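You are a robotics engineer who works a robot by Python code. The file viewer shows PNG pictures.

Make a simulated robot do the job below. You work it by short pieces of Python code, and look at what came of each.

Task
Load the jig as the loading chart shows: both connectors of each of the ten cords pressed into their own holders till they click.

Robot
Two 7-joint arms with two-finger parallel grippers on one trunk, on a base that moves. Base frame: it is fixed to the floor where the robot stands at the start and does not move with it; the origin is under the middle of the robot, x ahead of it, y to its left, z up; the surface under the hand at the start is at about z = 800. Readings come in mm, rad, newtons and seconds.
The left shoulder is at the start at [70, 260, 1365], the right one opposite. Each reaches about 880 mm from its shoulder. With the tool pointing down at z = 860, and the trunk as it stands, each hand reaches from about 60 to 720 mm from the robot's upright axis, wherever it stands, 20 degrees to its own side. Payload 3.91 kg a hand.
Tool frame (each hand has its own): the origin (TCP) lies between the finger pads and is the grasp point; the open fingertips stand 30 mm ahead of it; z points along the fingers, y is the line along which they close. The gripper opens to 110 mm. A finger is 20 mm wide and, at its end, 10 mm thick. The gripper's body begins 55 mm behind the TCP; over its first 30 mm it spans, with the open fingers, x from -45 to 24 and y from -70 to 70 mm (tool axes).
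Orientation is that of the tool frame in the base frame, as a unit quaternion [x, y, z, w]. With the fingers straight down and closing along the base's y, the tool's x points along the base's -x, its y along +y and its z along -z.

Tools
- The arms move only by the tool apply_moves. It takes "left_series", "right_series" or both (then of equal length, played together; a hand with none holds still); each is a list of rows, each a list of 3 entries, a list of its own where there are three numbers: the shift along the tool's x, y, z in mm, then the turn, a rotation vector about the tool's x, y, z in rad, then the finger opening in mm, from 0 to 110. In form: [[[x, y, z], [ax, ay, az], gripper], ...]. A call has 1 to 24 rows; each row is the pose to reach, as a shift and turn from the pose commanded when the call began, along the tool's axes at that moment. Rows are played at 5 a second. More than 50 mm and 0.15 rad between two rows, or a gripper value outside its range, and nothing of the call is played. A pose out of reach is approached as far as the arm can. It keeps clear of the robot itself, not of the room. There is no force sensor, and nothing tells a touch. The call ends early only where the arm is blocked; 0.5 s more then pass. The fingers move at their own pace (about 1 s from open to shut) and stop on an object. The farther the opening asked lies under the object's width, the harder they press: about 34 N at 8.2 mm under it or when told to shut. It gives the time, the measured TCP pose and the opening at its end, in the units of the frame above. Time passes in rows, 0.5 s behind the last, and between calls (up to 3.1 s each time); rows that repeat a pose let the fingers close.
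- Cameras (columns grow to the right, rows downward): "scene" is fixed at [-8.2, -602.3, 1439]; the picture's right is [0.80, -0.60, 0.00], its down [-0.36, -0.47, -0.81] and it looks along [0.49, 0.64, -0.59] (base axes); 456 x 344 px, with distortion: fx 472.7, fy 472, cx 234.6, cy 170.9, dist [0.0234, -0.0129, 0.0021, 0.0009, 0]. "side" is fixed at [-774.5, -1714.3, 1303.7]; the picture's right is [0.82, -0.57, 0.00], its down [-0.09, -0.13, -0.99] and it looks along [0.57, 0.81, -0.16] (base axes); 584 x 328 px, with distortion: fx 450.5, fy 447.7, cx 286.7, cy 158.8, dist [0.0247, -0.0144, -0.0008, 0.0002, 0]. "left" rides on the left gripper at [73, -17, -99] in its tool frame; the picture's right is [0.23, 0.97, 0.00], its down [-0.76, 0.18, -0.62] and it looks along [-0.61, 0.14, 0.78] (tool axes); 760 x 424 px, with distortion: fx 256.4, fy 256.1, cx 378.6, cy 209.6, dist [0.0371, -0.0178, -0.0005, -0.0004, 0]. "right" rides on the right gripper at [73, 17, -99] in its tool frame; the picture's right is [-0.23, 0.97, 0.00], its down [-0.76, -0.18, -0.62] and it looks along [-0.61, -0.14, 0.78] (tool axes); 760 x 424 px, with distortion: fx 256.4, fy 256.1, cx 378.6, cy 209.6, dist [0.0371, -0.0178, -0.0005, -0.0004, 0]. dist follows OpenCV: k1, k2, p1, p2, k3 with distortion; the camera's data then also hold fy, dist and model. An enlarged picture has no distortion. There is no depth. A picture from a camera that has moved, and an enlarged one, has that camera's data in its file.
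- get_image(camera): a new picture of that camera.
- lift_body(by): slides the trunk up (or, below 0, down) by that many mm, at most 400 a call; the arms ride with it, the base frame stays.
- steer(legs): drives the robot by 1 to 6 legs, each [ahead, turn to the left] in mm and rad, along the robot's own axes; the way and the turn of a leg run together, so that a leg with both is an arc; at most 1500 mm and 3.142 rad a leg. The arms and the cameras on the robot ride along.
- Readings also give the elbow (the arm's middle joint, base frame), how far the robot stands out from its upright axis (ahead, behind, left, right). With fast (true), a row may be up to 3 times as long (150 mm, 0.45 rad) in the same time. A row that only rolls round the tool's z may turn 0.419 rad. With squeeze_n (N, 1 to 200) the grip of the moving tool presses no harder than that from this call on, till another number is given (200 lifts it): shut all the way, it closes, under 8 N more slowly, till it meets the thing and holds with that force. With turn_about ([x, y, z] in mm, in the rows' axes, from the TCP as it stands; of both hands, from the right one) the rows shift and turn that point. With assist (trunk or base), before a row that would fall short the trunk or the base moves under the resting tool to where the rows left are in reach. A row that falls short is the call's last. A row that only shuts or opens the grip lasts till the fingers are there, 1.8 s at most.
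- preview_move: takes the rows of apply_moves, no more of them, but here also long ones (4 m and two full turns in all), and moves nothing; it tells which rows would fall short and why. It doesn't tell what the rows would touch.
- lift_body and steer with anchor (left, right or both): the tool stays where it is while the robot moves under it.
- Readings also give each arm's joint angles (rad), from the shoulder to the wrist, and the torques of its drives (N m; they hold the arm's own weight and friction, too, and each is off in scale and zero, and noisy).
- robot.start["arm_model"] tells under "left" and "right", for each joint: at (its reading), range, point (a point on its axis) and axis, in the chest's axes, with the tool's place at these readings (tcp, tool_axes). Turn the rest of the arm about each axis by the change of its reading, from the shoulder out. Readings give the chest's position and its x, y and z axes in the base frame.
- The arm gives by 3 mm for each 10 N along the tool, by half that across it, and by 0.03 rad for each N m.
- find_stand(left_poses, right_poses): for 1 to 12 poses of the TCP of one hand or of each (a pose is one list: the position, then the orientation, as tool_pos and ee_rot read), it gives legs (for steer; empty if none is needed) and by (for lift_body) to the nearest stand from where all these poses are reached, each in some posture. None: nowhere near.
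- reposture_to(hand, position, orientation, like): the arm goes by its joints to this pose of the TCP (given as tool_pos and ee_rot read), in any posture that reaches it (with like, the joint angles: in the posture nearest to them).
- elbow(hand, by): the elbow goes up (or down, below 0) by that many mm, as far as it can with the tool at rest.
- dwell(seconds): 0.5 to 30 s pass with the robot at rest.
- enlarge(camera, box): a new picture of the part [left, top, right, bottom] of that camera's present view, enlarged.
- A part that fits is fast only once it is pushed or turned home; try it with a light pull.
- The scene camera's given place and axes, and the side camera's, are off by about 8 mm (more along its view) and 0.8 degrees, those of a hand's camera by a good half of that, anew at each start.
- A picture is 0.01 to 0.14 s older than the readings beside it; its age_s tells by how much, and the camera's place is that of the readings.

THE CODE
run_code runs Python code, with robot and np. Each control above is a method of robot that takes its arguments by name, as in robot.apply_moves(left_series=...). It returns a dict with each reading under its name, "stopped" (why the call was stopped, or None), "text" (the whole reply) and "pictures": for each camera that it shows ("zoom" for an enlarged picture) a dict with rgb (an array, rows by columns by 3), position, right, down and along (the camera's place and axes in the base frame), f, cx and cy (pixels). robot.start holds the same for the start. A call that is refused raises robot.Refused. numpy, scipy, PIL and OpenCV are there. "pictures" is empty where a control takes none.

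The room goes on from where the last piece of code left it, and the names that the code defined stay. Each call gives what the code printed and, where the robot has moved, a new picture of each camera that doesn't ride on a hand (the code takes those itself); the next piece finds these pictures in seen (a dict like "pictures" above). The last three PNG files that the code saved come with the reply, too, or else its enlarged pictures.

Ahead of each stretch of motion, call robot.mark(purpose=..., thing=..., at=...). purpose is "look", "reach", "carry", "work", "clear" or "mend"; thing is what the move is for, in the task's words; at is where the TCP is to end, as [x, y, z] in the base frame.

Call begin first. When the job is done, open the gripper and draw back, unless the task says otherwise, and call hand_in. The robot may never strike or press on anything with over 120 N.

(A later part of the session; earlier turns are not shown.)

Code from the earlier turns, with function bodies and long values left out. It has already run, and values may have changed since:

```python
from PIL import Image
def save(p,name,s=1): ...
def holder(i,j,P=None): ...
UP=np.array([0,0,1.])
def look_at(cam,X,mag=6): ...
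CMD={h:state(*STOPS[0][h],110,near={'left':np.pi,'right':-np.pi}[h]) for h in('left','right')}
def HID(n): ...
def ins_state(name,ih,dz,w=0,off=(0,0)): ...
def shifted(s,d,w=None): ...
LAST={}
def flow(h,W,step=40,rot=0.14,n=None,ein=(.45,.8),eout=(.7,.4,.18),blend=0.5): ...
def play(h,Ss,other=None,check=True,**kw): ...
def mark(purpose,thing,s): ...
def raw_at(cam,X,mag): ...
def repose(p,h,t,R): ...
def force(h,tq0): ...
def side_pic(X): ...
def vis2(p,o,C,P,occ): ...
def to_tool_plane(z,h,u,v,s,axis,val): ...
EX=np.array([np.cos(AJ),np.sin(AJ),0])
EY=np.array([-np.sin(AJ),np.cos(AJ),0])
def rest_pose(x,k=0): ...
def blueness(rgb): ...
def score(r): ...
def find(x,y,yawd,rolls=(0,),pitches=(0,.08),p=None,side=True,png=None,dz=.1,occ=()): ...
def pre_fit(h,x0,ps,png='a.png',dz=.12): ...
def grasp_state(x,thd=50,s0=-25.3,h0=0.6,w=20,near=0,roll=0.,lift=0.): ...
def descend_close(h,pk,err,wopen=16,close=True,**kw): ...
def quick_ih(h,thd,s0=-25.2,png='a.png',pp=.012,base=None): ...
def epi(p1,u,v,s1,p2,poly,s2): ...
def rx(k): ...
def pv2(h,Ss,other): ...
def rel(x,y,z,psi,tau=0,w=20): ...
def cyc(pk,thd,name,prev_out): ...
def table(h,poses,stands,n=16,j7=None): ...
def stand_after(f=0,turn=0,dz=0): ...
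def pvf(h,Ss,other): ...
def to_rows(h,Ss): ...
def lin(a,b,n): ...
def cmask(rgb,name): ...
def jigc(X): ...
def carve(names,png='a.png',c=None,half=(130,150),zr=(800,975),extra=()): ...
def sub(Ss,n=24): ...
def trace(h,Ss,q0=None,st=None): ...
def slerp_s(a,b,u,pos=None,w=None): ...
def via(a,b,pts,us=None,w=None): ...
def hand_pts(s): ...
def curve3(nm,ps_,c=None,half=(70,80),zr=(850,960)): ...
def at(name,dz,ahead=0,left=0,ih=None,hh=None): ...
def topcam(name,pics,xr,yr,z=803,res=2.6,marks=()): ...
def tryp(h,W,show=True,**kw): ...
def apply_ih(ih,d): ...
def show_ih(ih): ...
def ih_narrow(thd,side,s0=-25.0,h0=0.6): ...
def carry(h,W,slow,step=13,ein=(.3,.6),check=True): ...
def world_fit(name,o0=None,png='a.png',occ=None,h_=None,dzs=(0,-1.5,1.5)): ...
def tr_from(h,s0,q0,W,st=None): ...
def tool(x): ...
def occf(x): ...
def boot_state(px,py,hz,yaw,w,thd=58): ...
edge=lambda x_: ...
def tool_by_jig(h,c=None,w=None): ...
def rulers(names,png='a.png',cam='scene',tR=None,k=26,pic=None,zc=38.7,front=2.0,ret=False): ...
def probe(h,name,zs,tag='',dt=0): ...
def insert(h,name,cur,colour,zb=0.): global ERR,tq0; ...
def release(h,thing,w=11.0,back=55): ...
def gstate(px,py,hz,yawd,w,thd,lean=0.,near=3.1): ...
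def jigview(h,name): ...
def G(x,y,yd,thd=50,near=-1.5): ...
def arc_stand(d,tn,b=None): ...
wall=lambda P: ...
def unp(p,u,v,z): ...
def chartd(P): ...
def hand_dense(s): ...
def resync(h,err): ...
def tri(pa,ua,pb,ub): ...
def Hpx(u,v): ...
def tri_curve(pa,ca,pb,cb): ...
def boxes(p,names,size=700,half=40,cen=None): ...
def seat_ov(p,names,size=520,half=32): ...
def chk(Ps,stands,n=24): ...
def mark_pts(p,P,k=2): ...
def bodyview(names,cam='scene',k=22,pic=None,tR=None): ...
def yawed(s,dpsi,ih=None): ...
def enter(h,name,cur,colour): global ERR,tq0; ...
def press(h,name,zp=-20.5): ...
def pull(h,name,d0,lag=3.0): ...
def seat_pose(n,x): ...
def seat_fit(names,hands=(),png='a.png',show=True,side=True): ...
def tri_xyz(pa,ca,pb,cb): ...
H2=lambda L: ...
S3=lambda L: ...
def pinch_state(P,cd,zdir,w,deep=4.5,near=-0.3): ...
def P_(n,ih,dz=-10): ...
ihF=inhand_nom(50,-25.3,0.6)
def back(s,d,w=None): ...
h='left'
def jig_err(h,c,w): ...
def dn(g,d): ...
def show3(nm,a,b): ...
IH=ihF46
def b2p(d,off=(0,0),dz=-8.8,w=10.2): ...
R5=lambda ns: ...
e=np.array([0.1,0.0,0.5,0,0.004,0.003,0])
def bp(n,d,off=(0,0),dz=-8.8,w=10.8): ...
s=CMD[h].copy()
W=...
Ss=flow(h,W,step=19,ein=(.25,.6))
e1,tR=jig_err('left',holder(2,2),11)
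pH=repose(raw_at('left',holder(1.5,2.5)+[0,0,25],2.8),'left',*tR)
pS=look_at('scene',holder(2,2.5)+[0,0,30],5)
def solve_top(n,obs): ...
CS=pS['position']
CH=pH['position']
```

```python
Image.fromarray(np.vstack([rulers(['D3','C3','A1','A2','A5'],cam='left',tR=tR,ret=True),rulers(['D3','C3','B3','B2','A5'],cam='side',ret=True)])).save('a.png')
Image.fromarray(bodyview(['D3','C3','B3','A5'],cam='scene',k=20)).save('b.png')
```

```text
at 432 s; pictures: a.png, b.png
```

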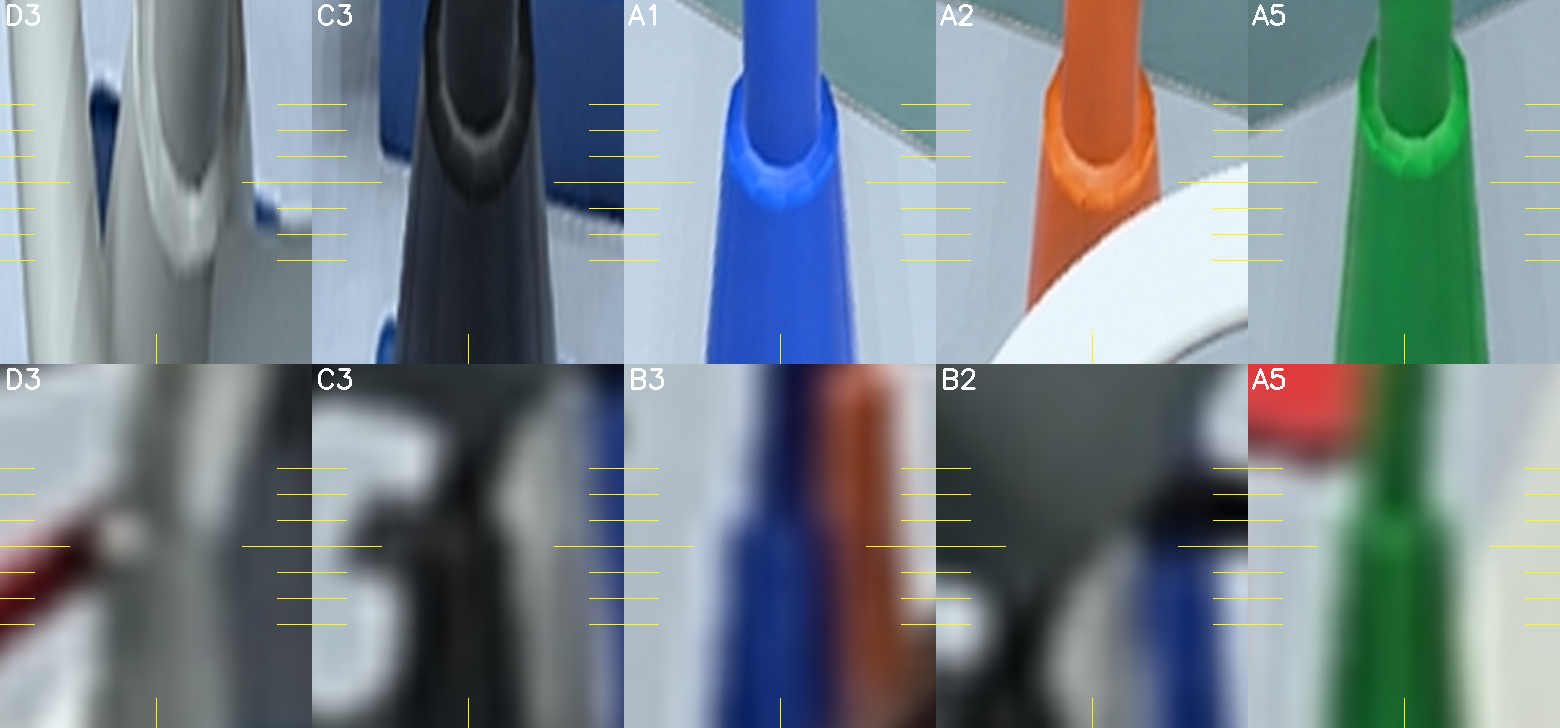

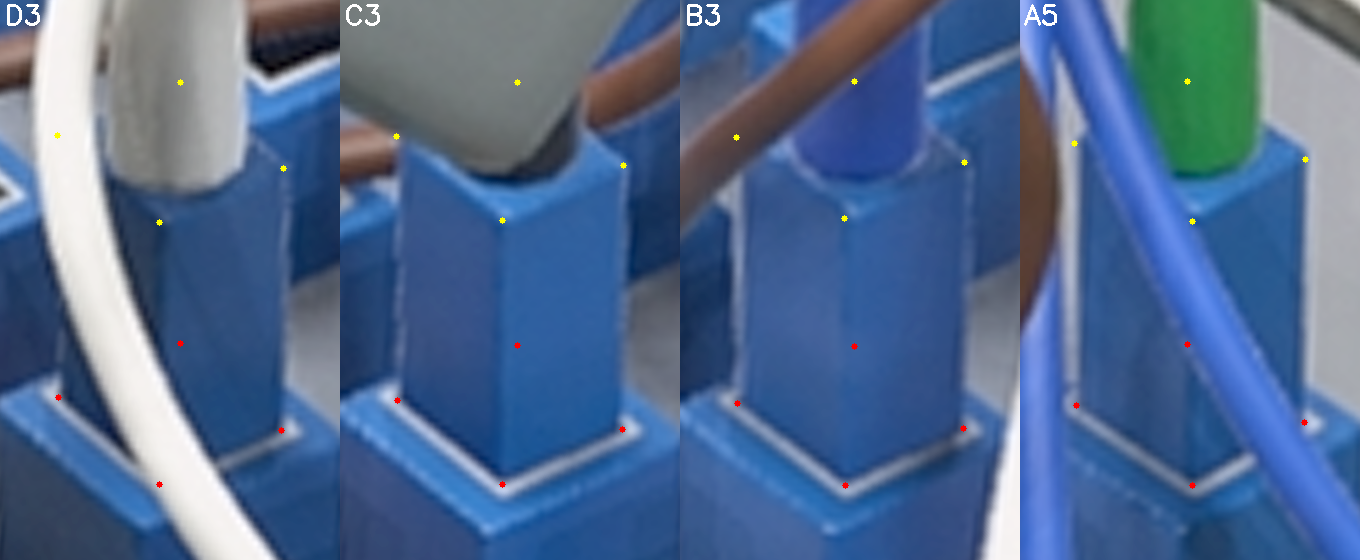

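```python
IH=ihF;e=np.array([0.1,0.1,0.4,0.003,0.002,0.002,0])
Ss=flow(h,[bp('B4',42,(0,.1),-8.4),bp('B4',0,(-.3,.1),-8.4)],step=15,eout=(.6,.3,.1))
mark('mend','red connector in B4',Ss[-1])
play(h,Ss)
e1,tR=jig_err('left',holder(2,2),11);print(CMD[h]+e1-ins_state('B4',IH,-8.4))
pH=repose(raw_at('left',holder(1.3,3)+[0,0,20],3.4),'left',*tR);save(pH,'b.png',2)
pS=look_at('scene',holder(1.5,3)+[0,0,30],5.5);save(pS,'c.png',2.5)
```

```text
t=433.7 left tip [391.48  38.5  868.97] err [-0.06 -0.92  1.53] [0.0017, 0.0043, 0.0023] w 10.6 q [ 0.87 -0.16 -2.13  1.63  0.62 -1.51 -1.86] chest 1330.8
jig fit [57] 0.29 err [-0.71  0.05  0.95] [0.0022, 0.0044, 0.0023]
[-1.12  0.01  0.55 -0.    0.    0.   10.8 ]
at 434 s; pictures: scene, side, b.png, c.png
```

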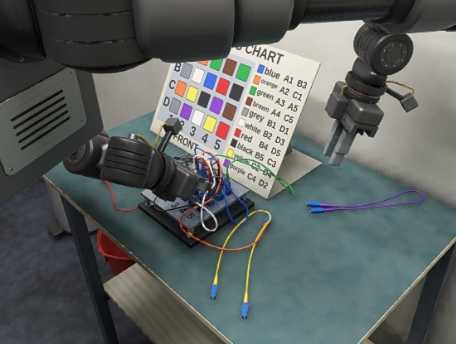

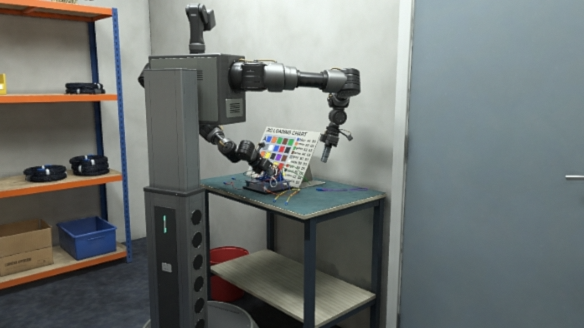

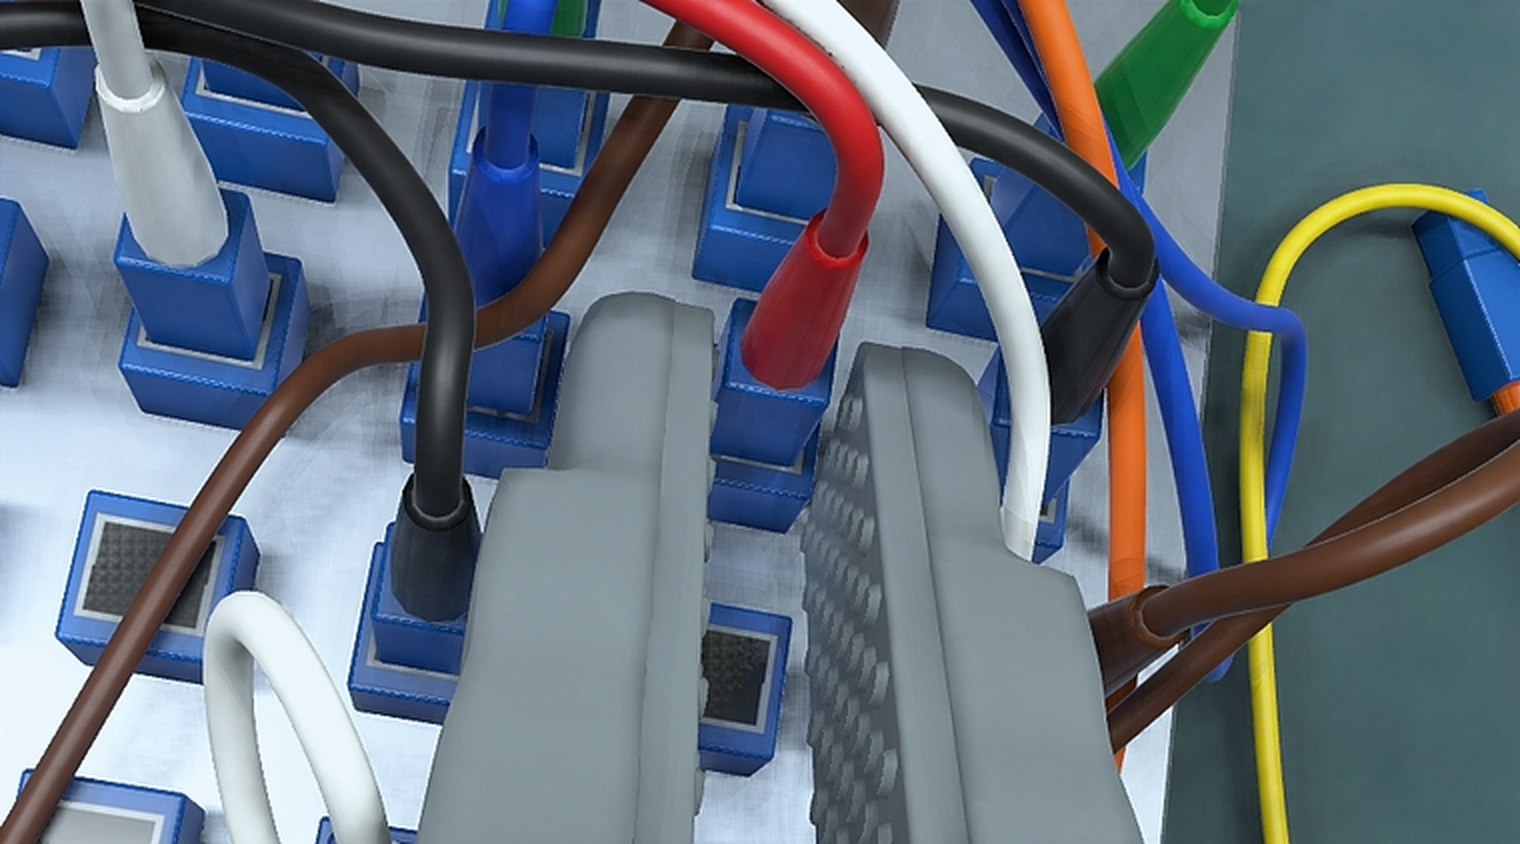

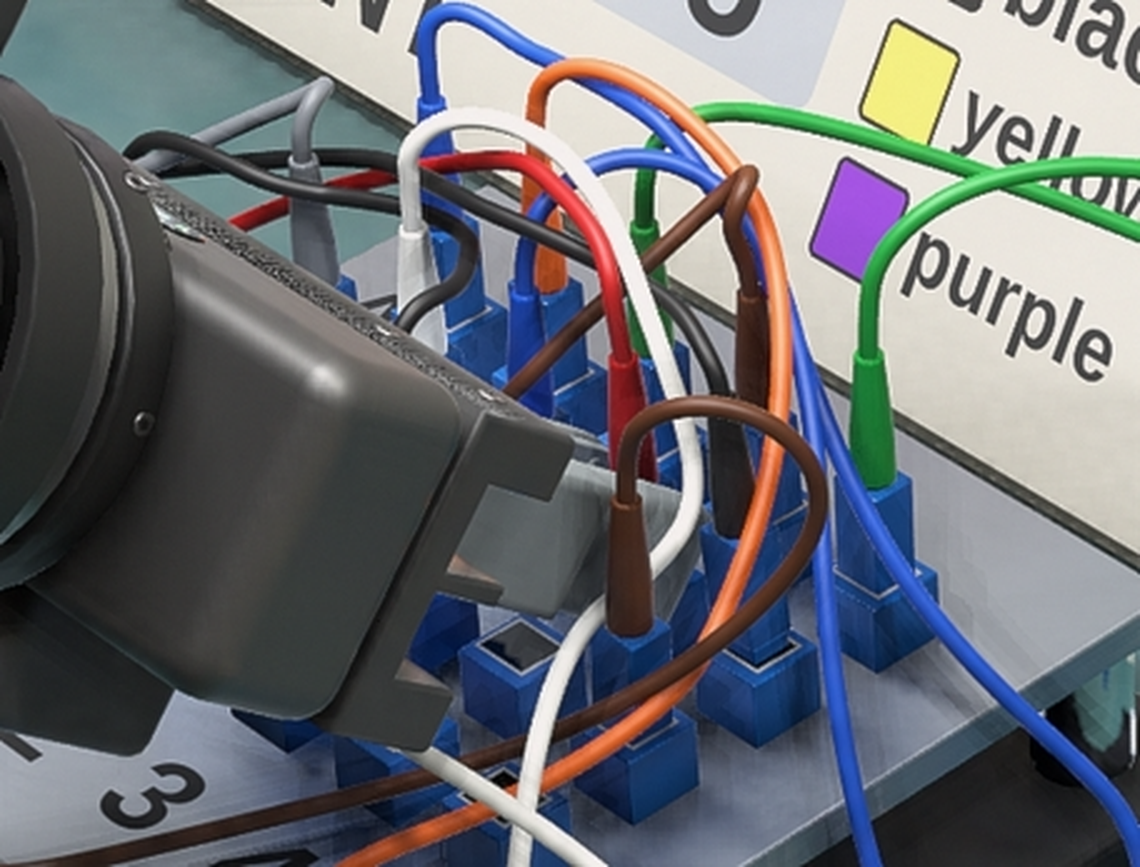

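```python
g0=back(CMD[h],-0.7)
play(h,[g0,shifted(g0,0,0)],check=False);g0=CMD[h].copy();tq0=np.array(LAST[h+'_joint torques'])
r0=R5(['B4'])
e0,tR=jig_err('left',holder(2,2),8.8)
if LAST['left_gripper_width']<8.8:
    play(h,[dn(g0,d) for d in(1.5,3.5,5.5,8.0,8.0)],check=False);F=force(h,tq0);print('force',F)
    e1,tR=jig_err('left',holder(2,2),8.8);print('moved',8.0-(e1-e0)[2])
r1=R5(['B4'])
Image.fromarray(np.hstack([r0,r1,R5(['B3','B2','C5'])])).save('a.png')
```

```text
t=434.4 left tip [392.99  39.51 868.39] err [0.92 0.02 1.39] [0.0004, 0.0045, 0.0021] w 8.0 q [ 0.87 -0.16 -2.12  1.63  0.62 -1.51 -1.86] chest 1330.8
jig fit [48] 0.3 err [-0.2  -0.13  0.91] [0.0013, 0.0047, 0.002]
t=435.5 left tip [391.51  39.26 866.68] err [-0.55 -0.23  7.68] [0.0019, 0.0239, -0.0007] w 8.0 q [ 0.88 -0.17 -2.16  1.62  0.63 -1.5  -1.84] chest 1331.8
force [  3.05  -2.98 -24.95]
jig fit [48] 0.25 err [-0.19 -0.11  7.94] [0.0028, 0.0238, -0.001]
moved 0.9666487910883461
at 436 s; pictures: scene, side, a.png
```

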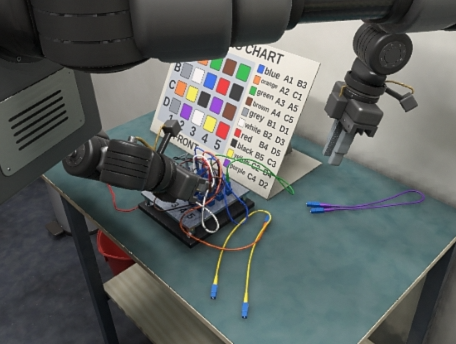

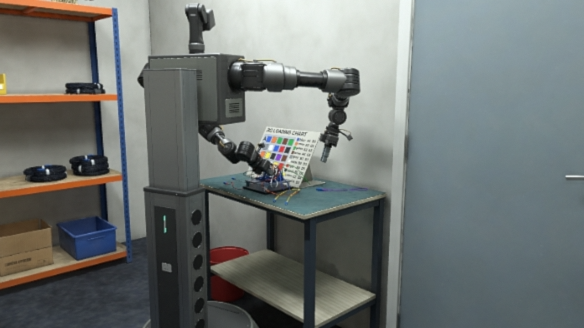

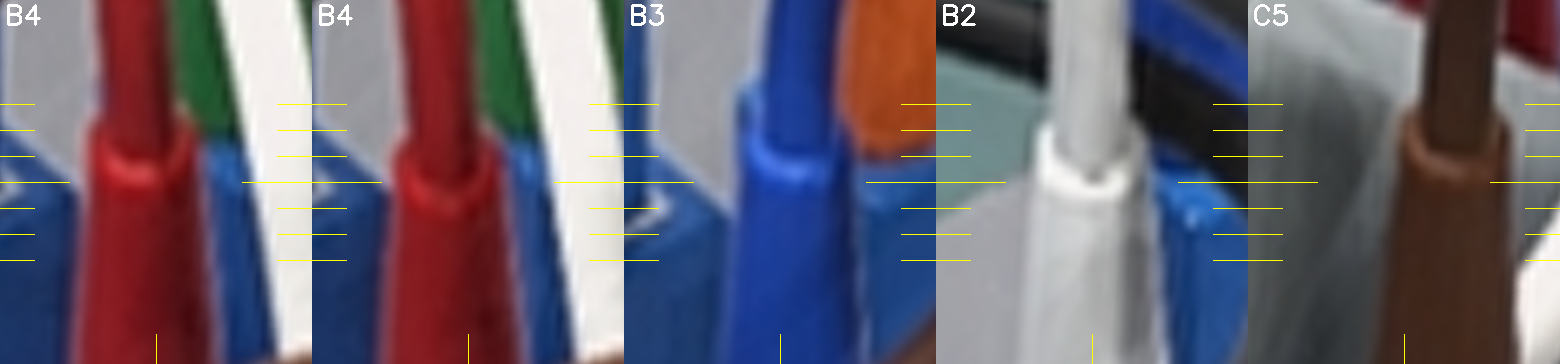

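```python
play(h,[dn(g0,d) for d in(4.5,1.2,-0.9,-0.9)],check=False);F=force(h,tq0);print('force',F)
e2,tR=jig_err('left',holder(2,2),8.8);print('tool rose',8.9+(e2-e1)[2])
r2=R5(['B4']);Image.fromarray(np.hstack([r0,r1,r2])).save('a.png')
```

```text
t=436.4 left tip [392.74  40.07 866.43] err [ 0.67  0.58 -1.47] [0.0005, 0.0034, 0.0019] w 8.0 q [ 0.87 -0.15 -2.12  1.63  0.61 -1.51 -1.86] chest 1330.5
force [-1.06 -0.3   3.56]
jig fit [49] 0.32 err [ 0.02 -0.1  -1.  ] [0.0003, 0.0031, 0.0027]
tool rose -0.048546738271829426
at 436 s; pictures: scene, side, a.png
```

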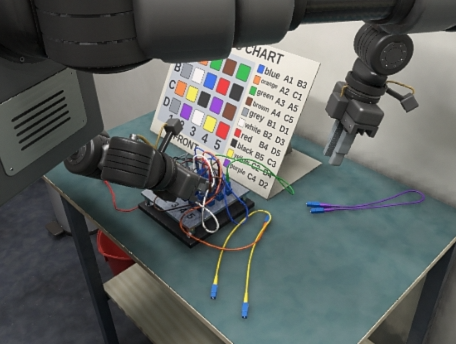

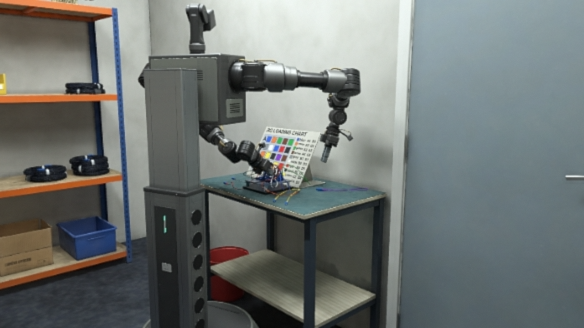

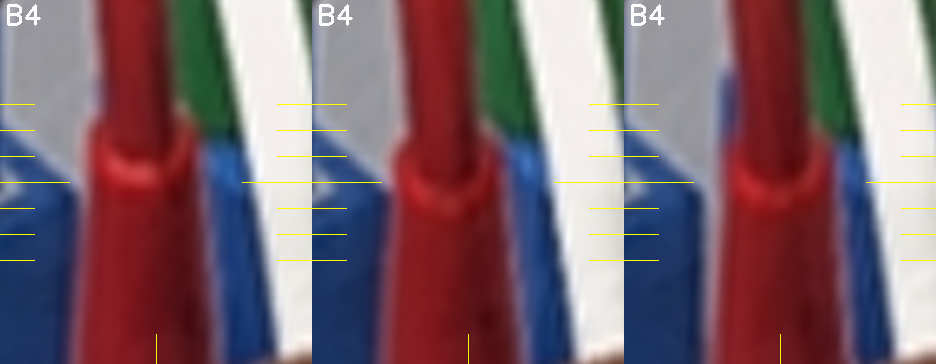

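```python
s=shifted(dn(g0,1.0),[0,-0.3,0])
mark('clear','red connector in B4',back(s,60))
play(h,[s,s,shifted(s,0,12.2)],check=False)
ra=R5(['B4','B3','B2','C5','B5'])
s=CMD[h].copy();e=np.array([0.1,0.1,0.5,0.001,0.004,0.002,0])
W=[shifted(back(s,30),[0,0,1]),shifted(back(s,60),[0,0,5]),shifted(back(s,72),[0,14,21]),shifted(bp('B1',72,w=12.2),[0,-16,21]),shifted(bp('B1',58,w=12.2),[0,0,2]),bp('B1',40,(0,.4),w=12.2)]
Ss=flow(h,W,step=20,ein=(.25,.6));print(np.round(jigc(np.array(Ss)[:,:3]),2))
mark('work','grey connector in B1',W[-1])
play(h,Ss)
e1,tR=jig_err('left',holder(2,2),12.2)
pS=look_at('scene',holder(2,2.5)+[0,0,30],5);save(pS,'c.png',3)
Image.fromarray(np.vstack([ra,R5(['B4','B3','B2','C3','D3']),rulers(['B4','B3','B2','C3','B1'],cam='left',tR=tR,ret=True)])).save('a.png')
```

```text
t=437.7 left tip [392.18  40.02 867.55] err [0.12 0.83 1.56] [0.0017, 0.0035, 0.001] w 11.8 q [ 0.87 -0.16 -2.12  1.63  0.61 -1.5  -1.86] chest 1330.7
[[ 1.29  4.01 10.65]
 [ 1.65  4.01 18.52]
 [ 2.25  4.01 31.93]
 [ 2.81  3.98 46.14]
 [ 3.19  3.73 62.32]
 [ 3.36  3.1  73.44]
 [ 3.45  2.29 75.15]
 [ 3.37  1.55 68.32]
 [ 3.07  1.14 53.06]
 [ 2.75  0.99 42.23]
 [ 2.52  0.99 36.67]
 [ 2.41  0.98 34.17]]
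t=440.5 left tip [352.97 106.29 893.2 ] err [ 0.77 -1.    0.41] [0.0006, 0.0047, 0.002] w 11.4 q [ 1.06 -0.02 -2.23  1.94  0.39 -1.61 -1.5 ] chest 1330.6
jig fit [57] 0.41 err [-0.49 -0.48 -0.82] [0.0006, 0.0055, 0.0018]
at 441 s; pictures: scene, side, c.png, a.png
```

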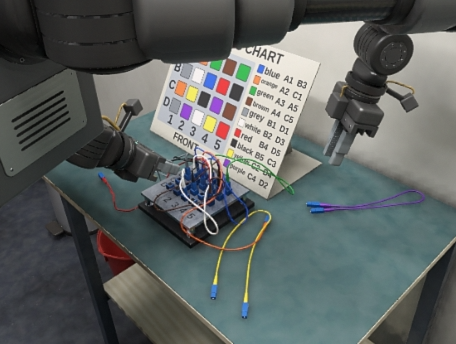

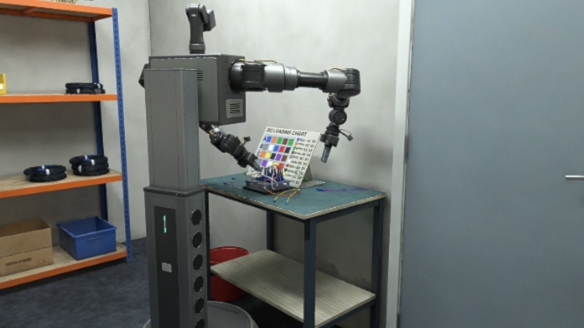

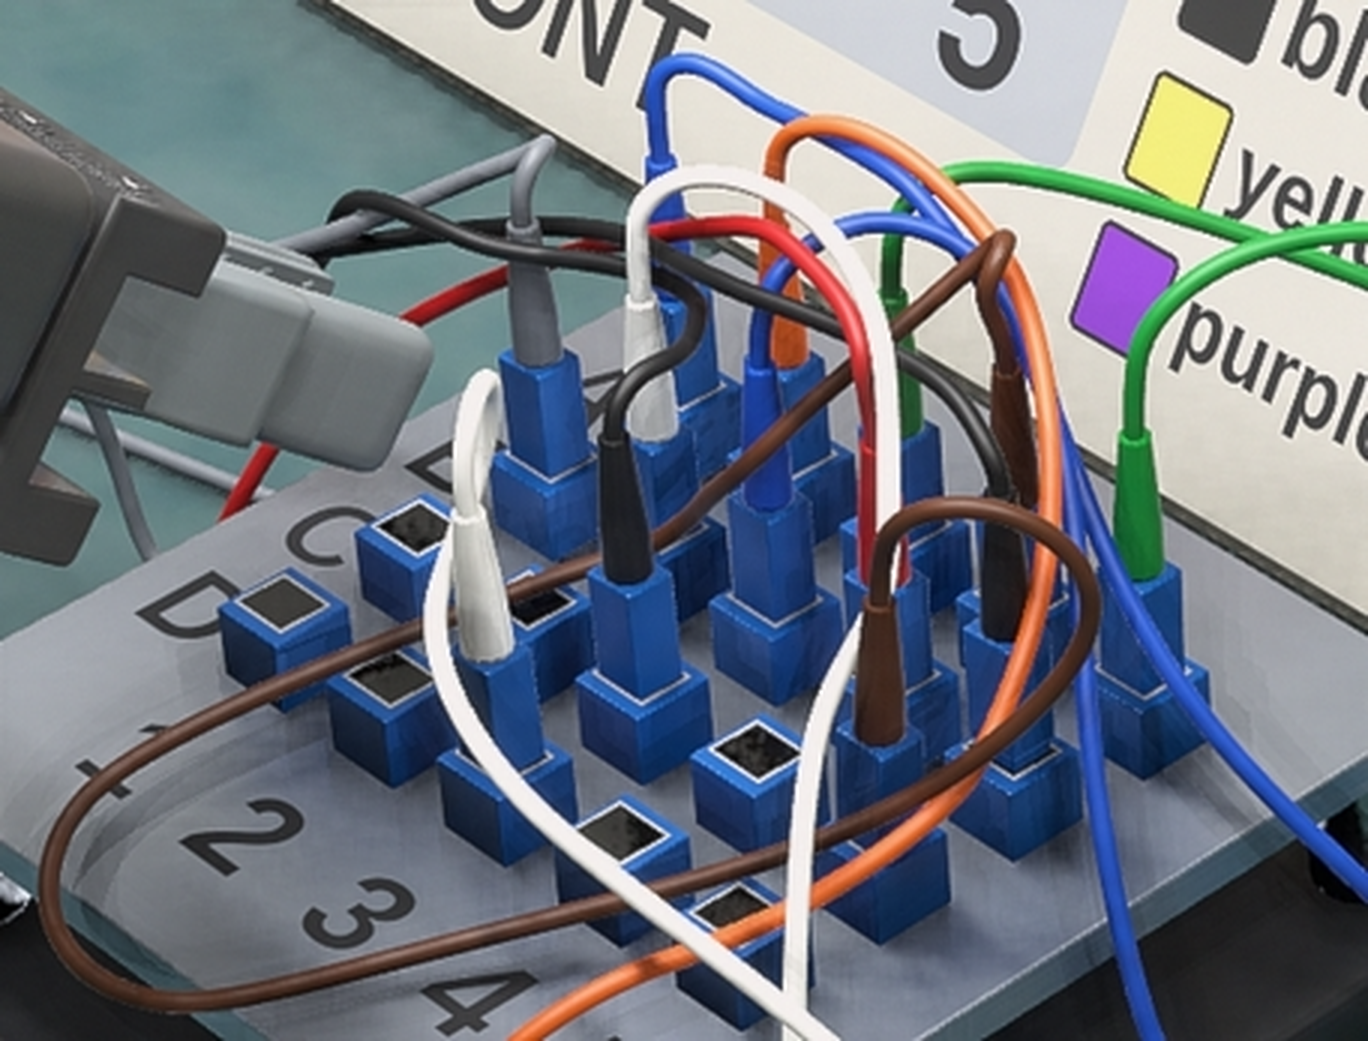

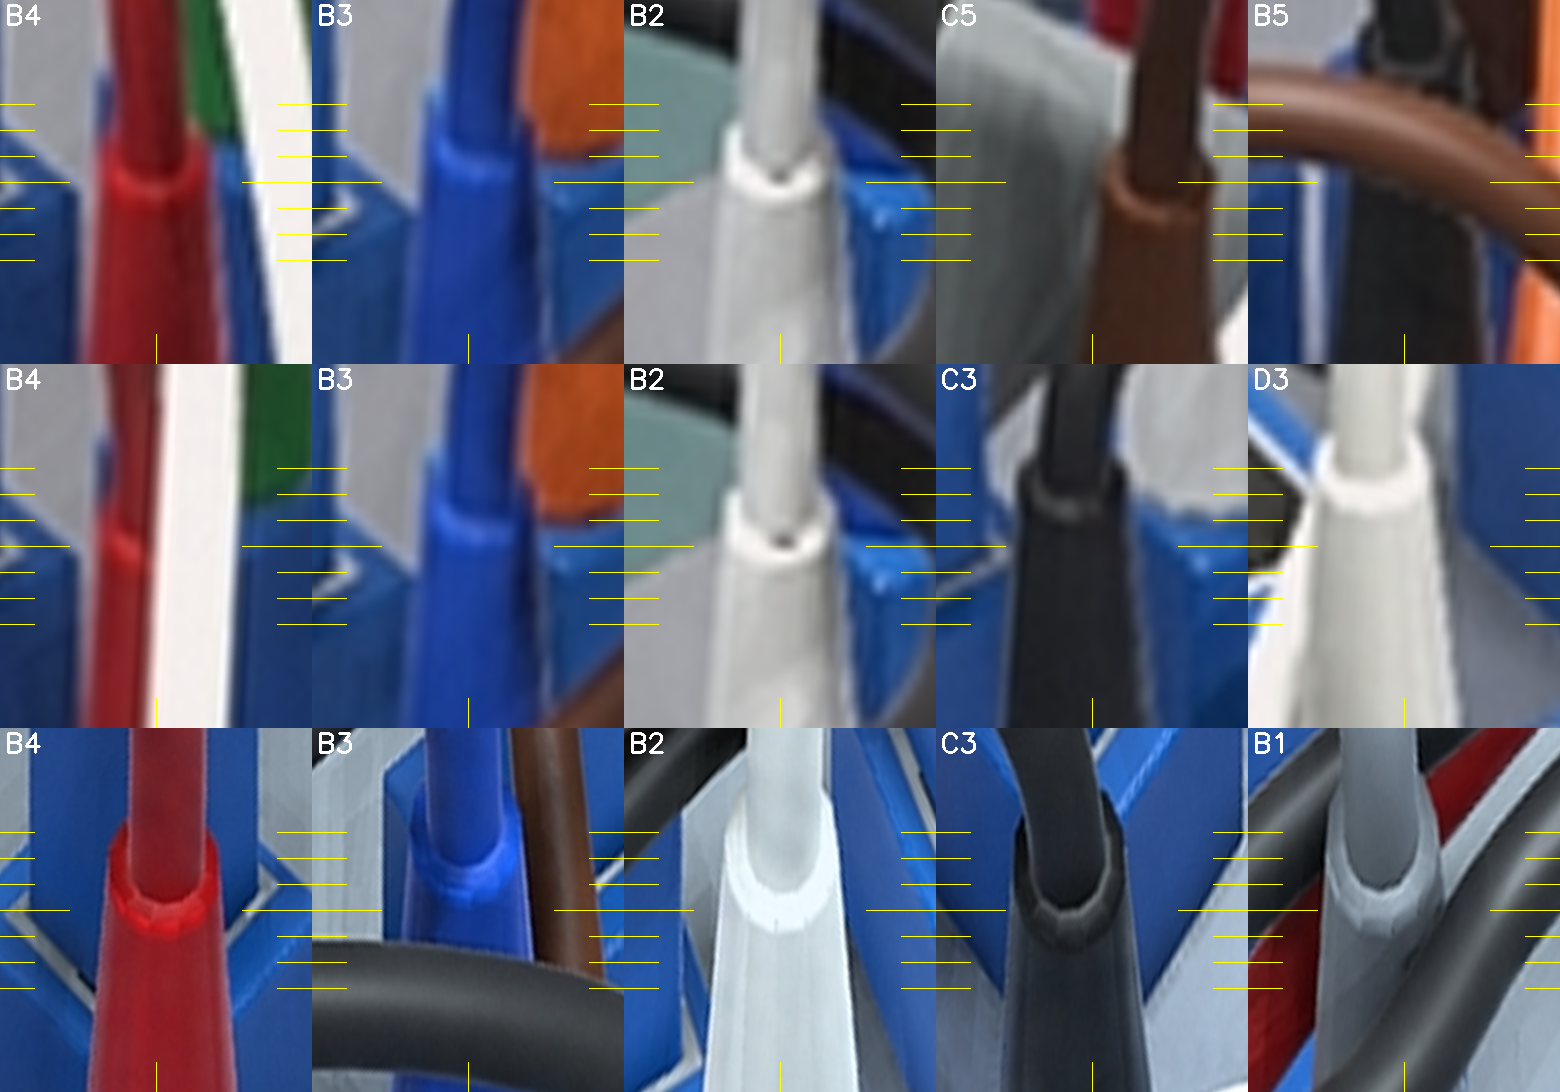

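```python
CH=raw_at('left',holder(2,2),2);CH=repose(CH,'left',*tR)['position']
solve_top('C3',[(CS,-0.8,1.4),(CH,-0.85,-0.3)]);solve_top('B1',[(CS,-0.9,1.0),(CH,-0.8,0.1)]);solve_top('B3',[(CS,0.3,0.6),(CH,-0.1,1.2)]);solve_top('B4',[(CS,-0.1,-0.2),(CH,0.3,0.0)]);solve_top('B2',[(CS,-0.1,-0.05),(CH,0.0,0.1)])
e=np.array([0.0,0.0,0.3,0.001,0.004,0.002,0])
tgt=bp('B1',0,(0,.3),-9.0,12.2)
play(h,flow(h,[tgt],step=15,eout=(.6,.3,.1))+[tgt,shifted(tgt,0,0)],check=False)
g0=CMD[h].copy();tq0=np.array(LAST[h+'_joint torques'])
e0,tR=jig_err('left',holder(1.5,2),8.8);r0=R5(['B1'])
play(h,[dn(g0,d) for d in(-1,-2,-2.6,-2.6)],check=False);print('force',force(h,tq0))
e2,tR=jig_err('left',holder(1.5,2),8.8);print('tool rose',2.6+(e2-e0)[2])
Image.fromarray(np.hstack([r0,R5(['B1'])])).save('a.png')
```

```text
C3 ahead -0.01 left 1.17 up 0.81 res [ 0.08  0.08  0.05 -0.17]
B1 ahead -0.37 left 0.89 up 0.75 res [ 0.07  0.08  0.   -0.18]
B3 ahead 0.33 left -0.17 up 0.62 res [ 0.06  0.08  0.03 -0.13]
B4 ahead -0.26 left -0.18 up 0.03 res [ 0.01  0.02  0.01 -0.02]
B2 ahead -0.05 left 0.00 up 0.03 res [ 0.06  0.07  0.02 -0.13]
t=442.5 left tip [382.12 109.56 867.27] err [-0.49 -1.6   0.32] [-0.0009, 0.0057, 0.0008] w 7.8 q [ 0.99  0.01 -2.14  1.8   0.35 -1.48 -1.56] chest 1330.6
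jig fit [23] 0.2 err [-0.5   0.21  0.42] [0.0, 0.0057, 0.0001]
t=443.4 left tip [382.54 111.18 867.36] err [-0.07  0.02 -2.19] [-0.002, -0.0064, 0.0] w 8.0 q [ 0.98  0.03 -2.12  1.81  0.34 -1.48 -1.58] chest 1330.5
force [3.32 1.9  8.26]
jig fit [27] 0.27 err [-0.33  0.18 -1.85] [-0.0022, -0.0063, -0.0003]
tool rose 0.33505681460653713
at 443 s; pictures: scene, side, a.png
```

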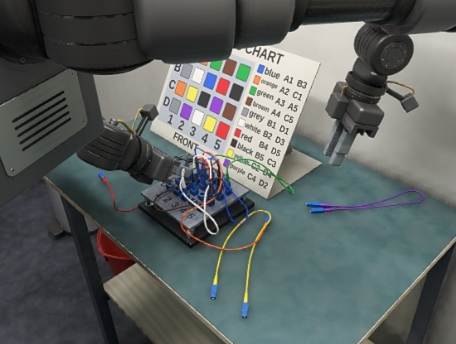

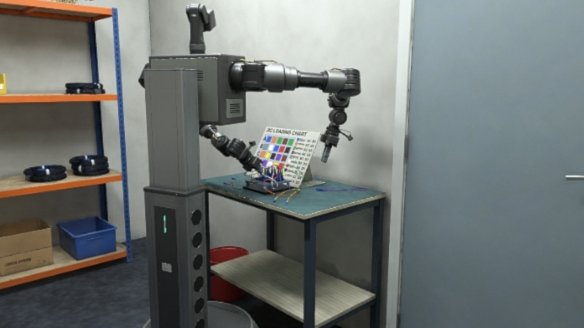

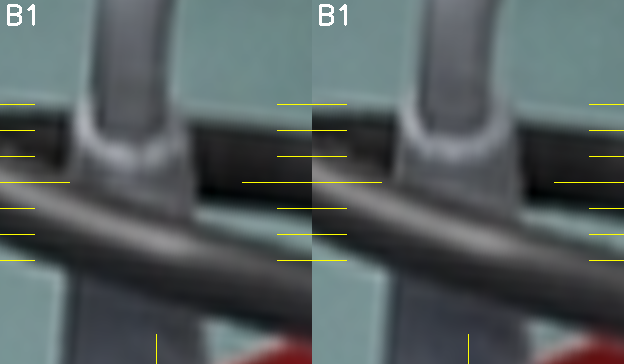

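```python
r1=R5(['B1'])
play(h,[dn(g0,d) for d in(-3.3,-3.7,-3.7)],check=False);print('force',force(h,tq0))
e3,tR=jig_err('left',holder(1.5,2),8.8);print('tool rose',3.7+(e3-e0)[2])
Image.fromarray(np.hstack([r0,r1,R5(['B1'])])).save('a.png')
```

```text
t=444.1 left tip [382.6  111.14 867.56] err [-0.01 -0.02 -3.09] [-0.0, -0.0082, 0.0007] w 8.0 q [ 0.97  0.03 -2.11  1.81  0.34 -1.48 -1.59] chest 1330.6
force [ 4.3  1.  10.2]
jig fit [24] 0.22 err [-0.21  0.09 -2.77] [-0.0004, -0.008, 0.0006]
tool rose 0.5162139326087756
at 444 s; pictures: scene, side, a.png
```

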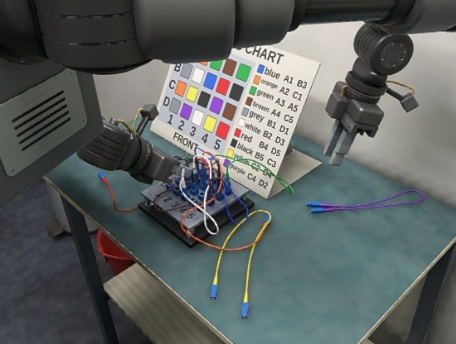

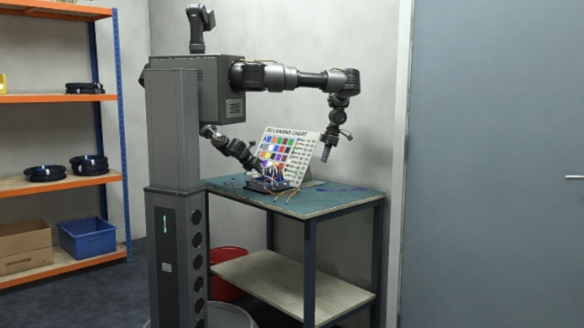

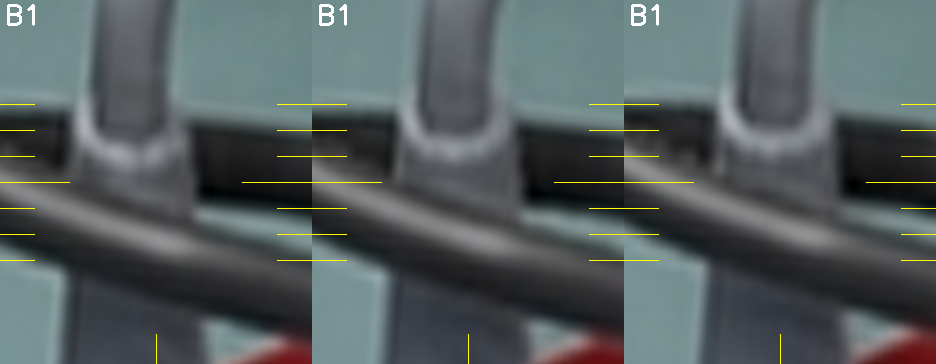

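```python
r2=R5(['B1'])
play(h,[dn(g0,d) for d in(-2,-0.5)],check=False);print('force',force(h,tq0))
e4,tR=jig_err('left',holder(1.5,2),8.8);print('tool rose',0.5+(e4-e0)[2]);r3=R5(['B1'])
play(h,[dn(g0,d) for d in(2,4.5,6.5,6.5)],check=False);print('force',force(h,tq0))
e5,tR=jig_err('left',holder(1.5,2),8.8);print('tool rose',-6.5+(e5-e0)[2]);r4=R5(['B1'])
Image.fromarray(np.hstack([r0,r1,r2,r3,r4])).save('a.png')
```

```text
t=444.7 left tip [383.7  109.33 867.86] err [ 1.09 -1.82  0.41] [-0.0003, -0.0002, 0.0011] w 8.0 q [ 0.98  0.02 -2.12  1.8   0.34 -1.48 -1.58] chest 1330.8
force [ 5.47 -0.64  1.51]
jig fit [25] 0.21 err [-0.28  0.01  0.45] [-0.0001, -0.0001, 0.0008]
tool rose 0.5270347482203306
t=445.6 left tip [381.04 110.13 867.04] err [-1.57 -1.03  6.59] [0.0008, 0.0157, -0.0014] w 8.0 q [ 1.    0.   -2.17  1.79  0.36 -1.48 -1.54] chest 1330.4
force [  5.5  -1.  -18.5]
jig fit [23] 0.19 err [-0.41 -0.2   6.52] [0.003, 0.0158, -0.0017]
tool rose -0.40057213241504996
at 446 s; pictures: scene, side, a.png
```

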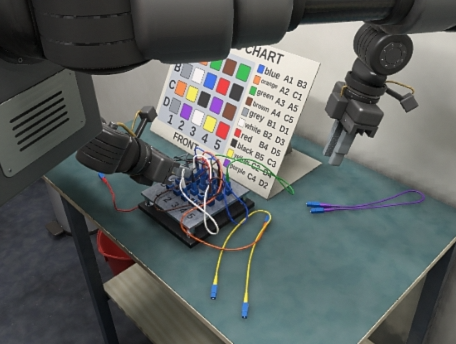

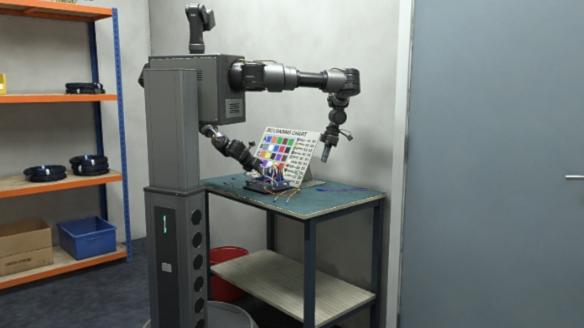

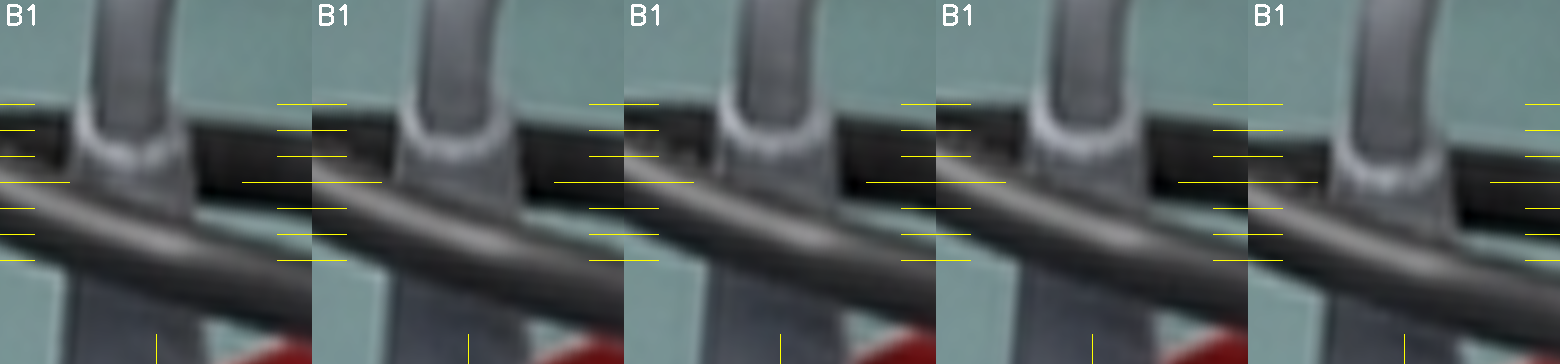

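```python
def top3(n,h,tR,png=None):
    a=rulers([n],ret=True)[:,:312];b=rulers([n],cam=h,tR=tR,ret=True)[:,:312];return np.vstack([a,b])
t0_=top3('B1',h,tR)
g1=shifted(g0,[0.35,-0.45,0])
play(h,[dn(g1,d) for d in(7.3,8,8)],check=False);print('force',force(h,tq0))
e6,tR=jig_err('left',holder(1.5,2),8.8);print('tool rose',-8+(e6-e0)[2]);t1_=top3('B1',h,tR)
zb=8-(e6-e0)[2]
play(h,[dn(g1,d) for d in(4.5,zb,zb-2,zb-3.1,zb-3.1)],check=False);print('force',force(h,tq0))
e7,tR=jig_err('left',holder(1.5,2),8.8);print('tool rose',-(zb-3.1)+(e7-e0)[2]);t2_=top3('B1',h,tR)
Image.fromarray(np.hstack([t0_,t1_,t2_])).save('a.png')
```

```text
t=446.4 left tip [382.15 110.24 866.05] err [-0.81 -0.47  7.1 ] [0.0056, 0.0211, -0.0026] w 8.0 q [ 1.01 -0.   -2.18  1.79  0.37 -1.48 -1.53] chest 1330.3
force [  2.25  -2.91 -20.81]
jig fit [23] 0.18 err [-0.56  0.1   7.3 ] [0.0053, 0.0211, -0.003]
tool rose -1.1223874226200223
t=447.4 left tip [383.01 110.32 867.17] err [ 0.05 -0.39 -1.76] [0.0001, -0.0048, 0.0043] w 8.0 q [ 0.97  0.02 -2.11  1.8   0.33 -1.48 -1.58] chest 1329.0
force [ 3.27 -0.91 11.76]
jig fit [24] 0.3 err [-0.32  0.15 -2.24] [0.0014, -0.0045, 0.0043]
tool rose -0.6800115285297124
at 447 s; pictures: scene, side, a.png
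```

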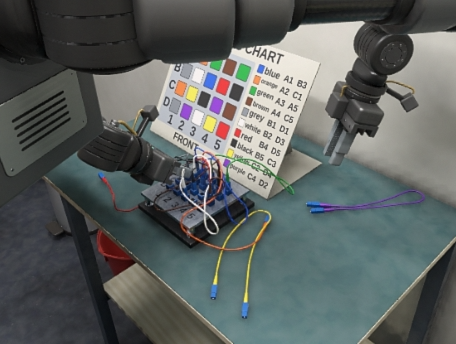

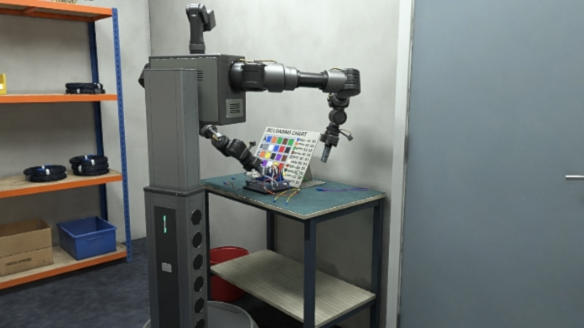

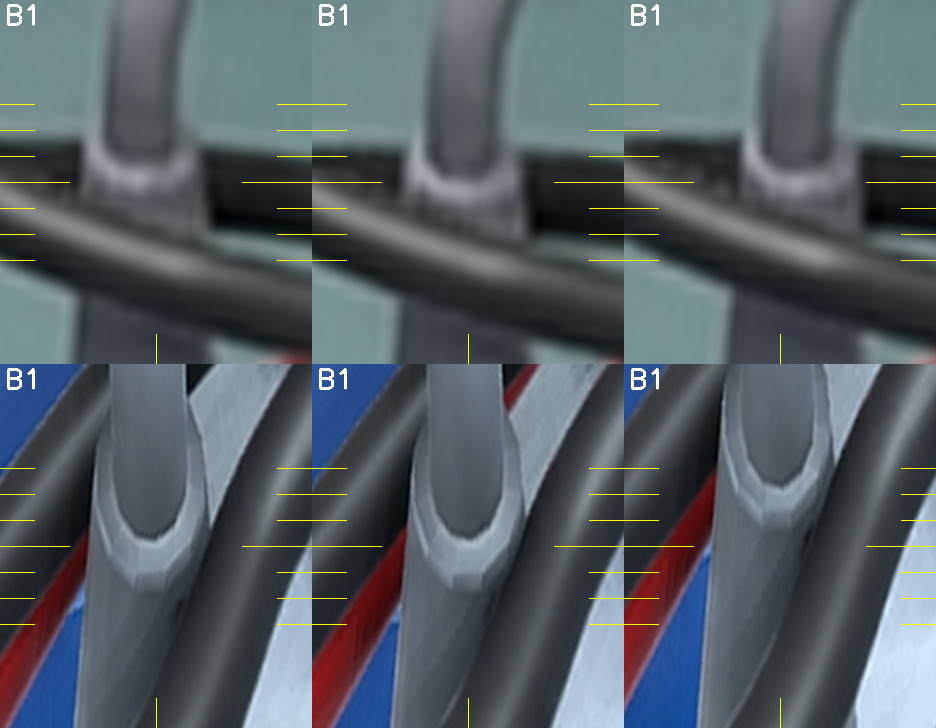

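```python
s=shifted(dn(g1,0.75),[-0.2,0,0])
mark('clear','grey connector in B1',back(s,60))
play(h,[s,s],check=False)
play(h,[s,s],check=False,squeeze_n=1)
e8,tR=jig_err('left',holder(1.5,2),8.8);t3_=top3('B1',h,tR)
play(h,[back(s,d) for d in(2,6,12,18)],check=False)
e9,tR=jig_err('left',holder(1.5,2),8.8);t4_=top3('B1',h,tR)
Image.fromarray(np.hstack([t2_,t3_,t4_,top3('B2',h,tR)])).save('a.png')
save(look_at('left',holder(1,0)+[0,0,12],4),'b.png',1.4)
```

```text
t=447.9 left tip [383.4  110.12 867.13] err [ 0.64 -0.58  0.93] [0.0041, 0.0031, 0.0011] w 8.0 q [ 0.98  0.02 -2.13  1.8   0.34 -1.48 -1.57] chest 1329.6
t=449.1 left tip [384.5  110.9  866.71] err [1.74 0.2  0.51] [0.0007, 0.0003, 0.0055] w 8.5 q [ 0.98  0.02 -2.13  1.8   0.33 -1.48 -1.57] chest 1329.6
jig fit [23] 0.27 err [-0.07  0.09  0.42] [0.0014, 0.0008, 0.0055]
t=450.5 left tip [368.94 107.64 878.94] err [-0.19 -1.32  1.12] [-0.0006, 0.0028, -0.0005] w 0.5 q [ 1.02  0.   -2.17  1.86  0.35 -1.54 -1.53] chest 1329.6
jig fit [33] 0.17 err [0.08 0.08 0.83] [0.0002, 0.0031, -0.0002]
at 451 s; pictures: scene, side, a.png, b.png
```

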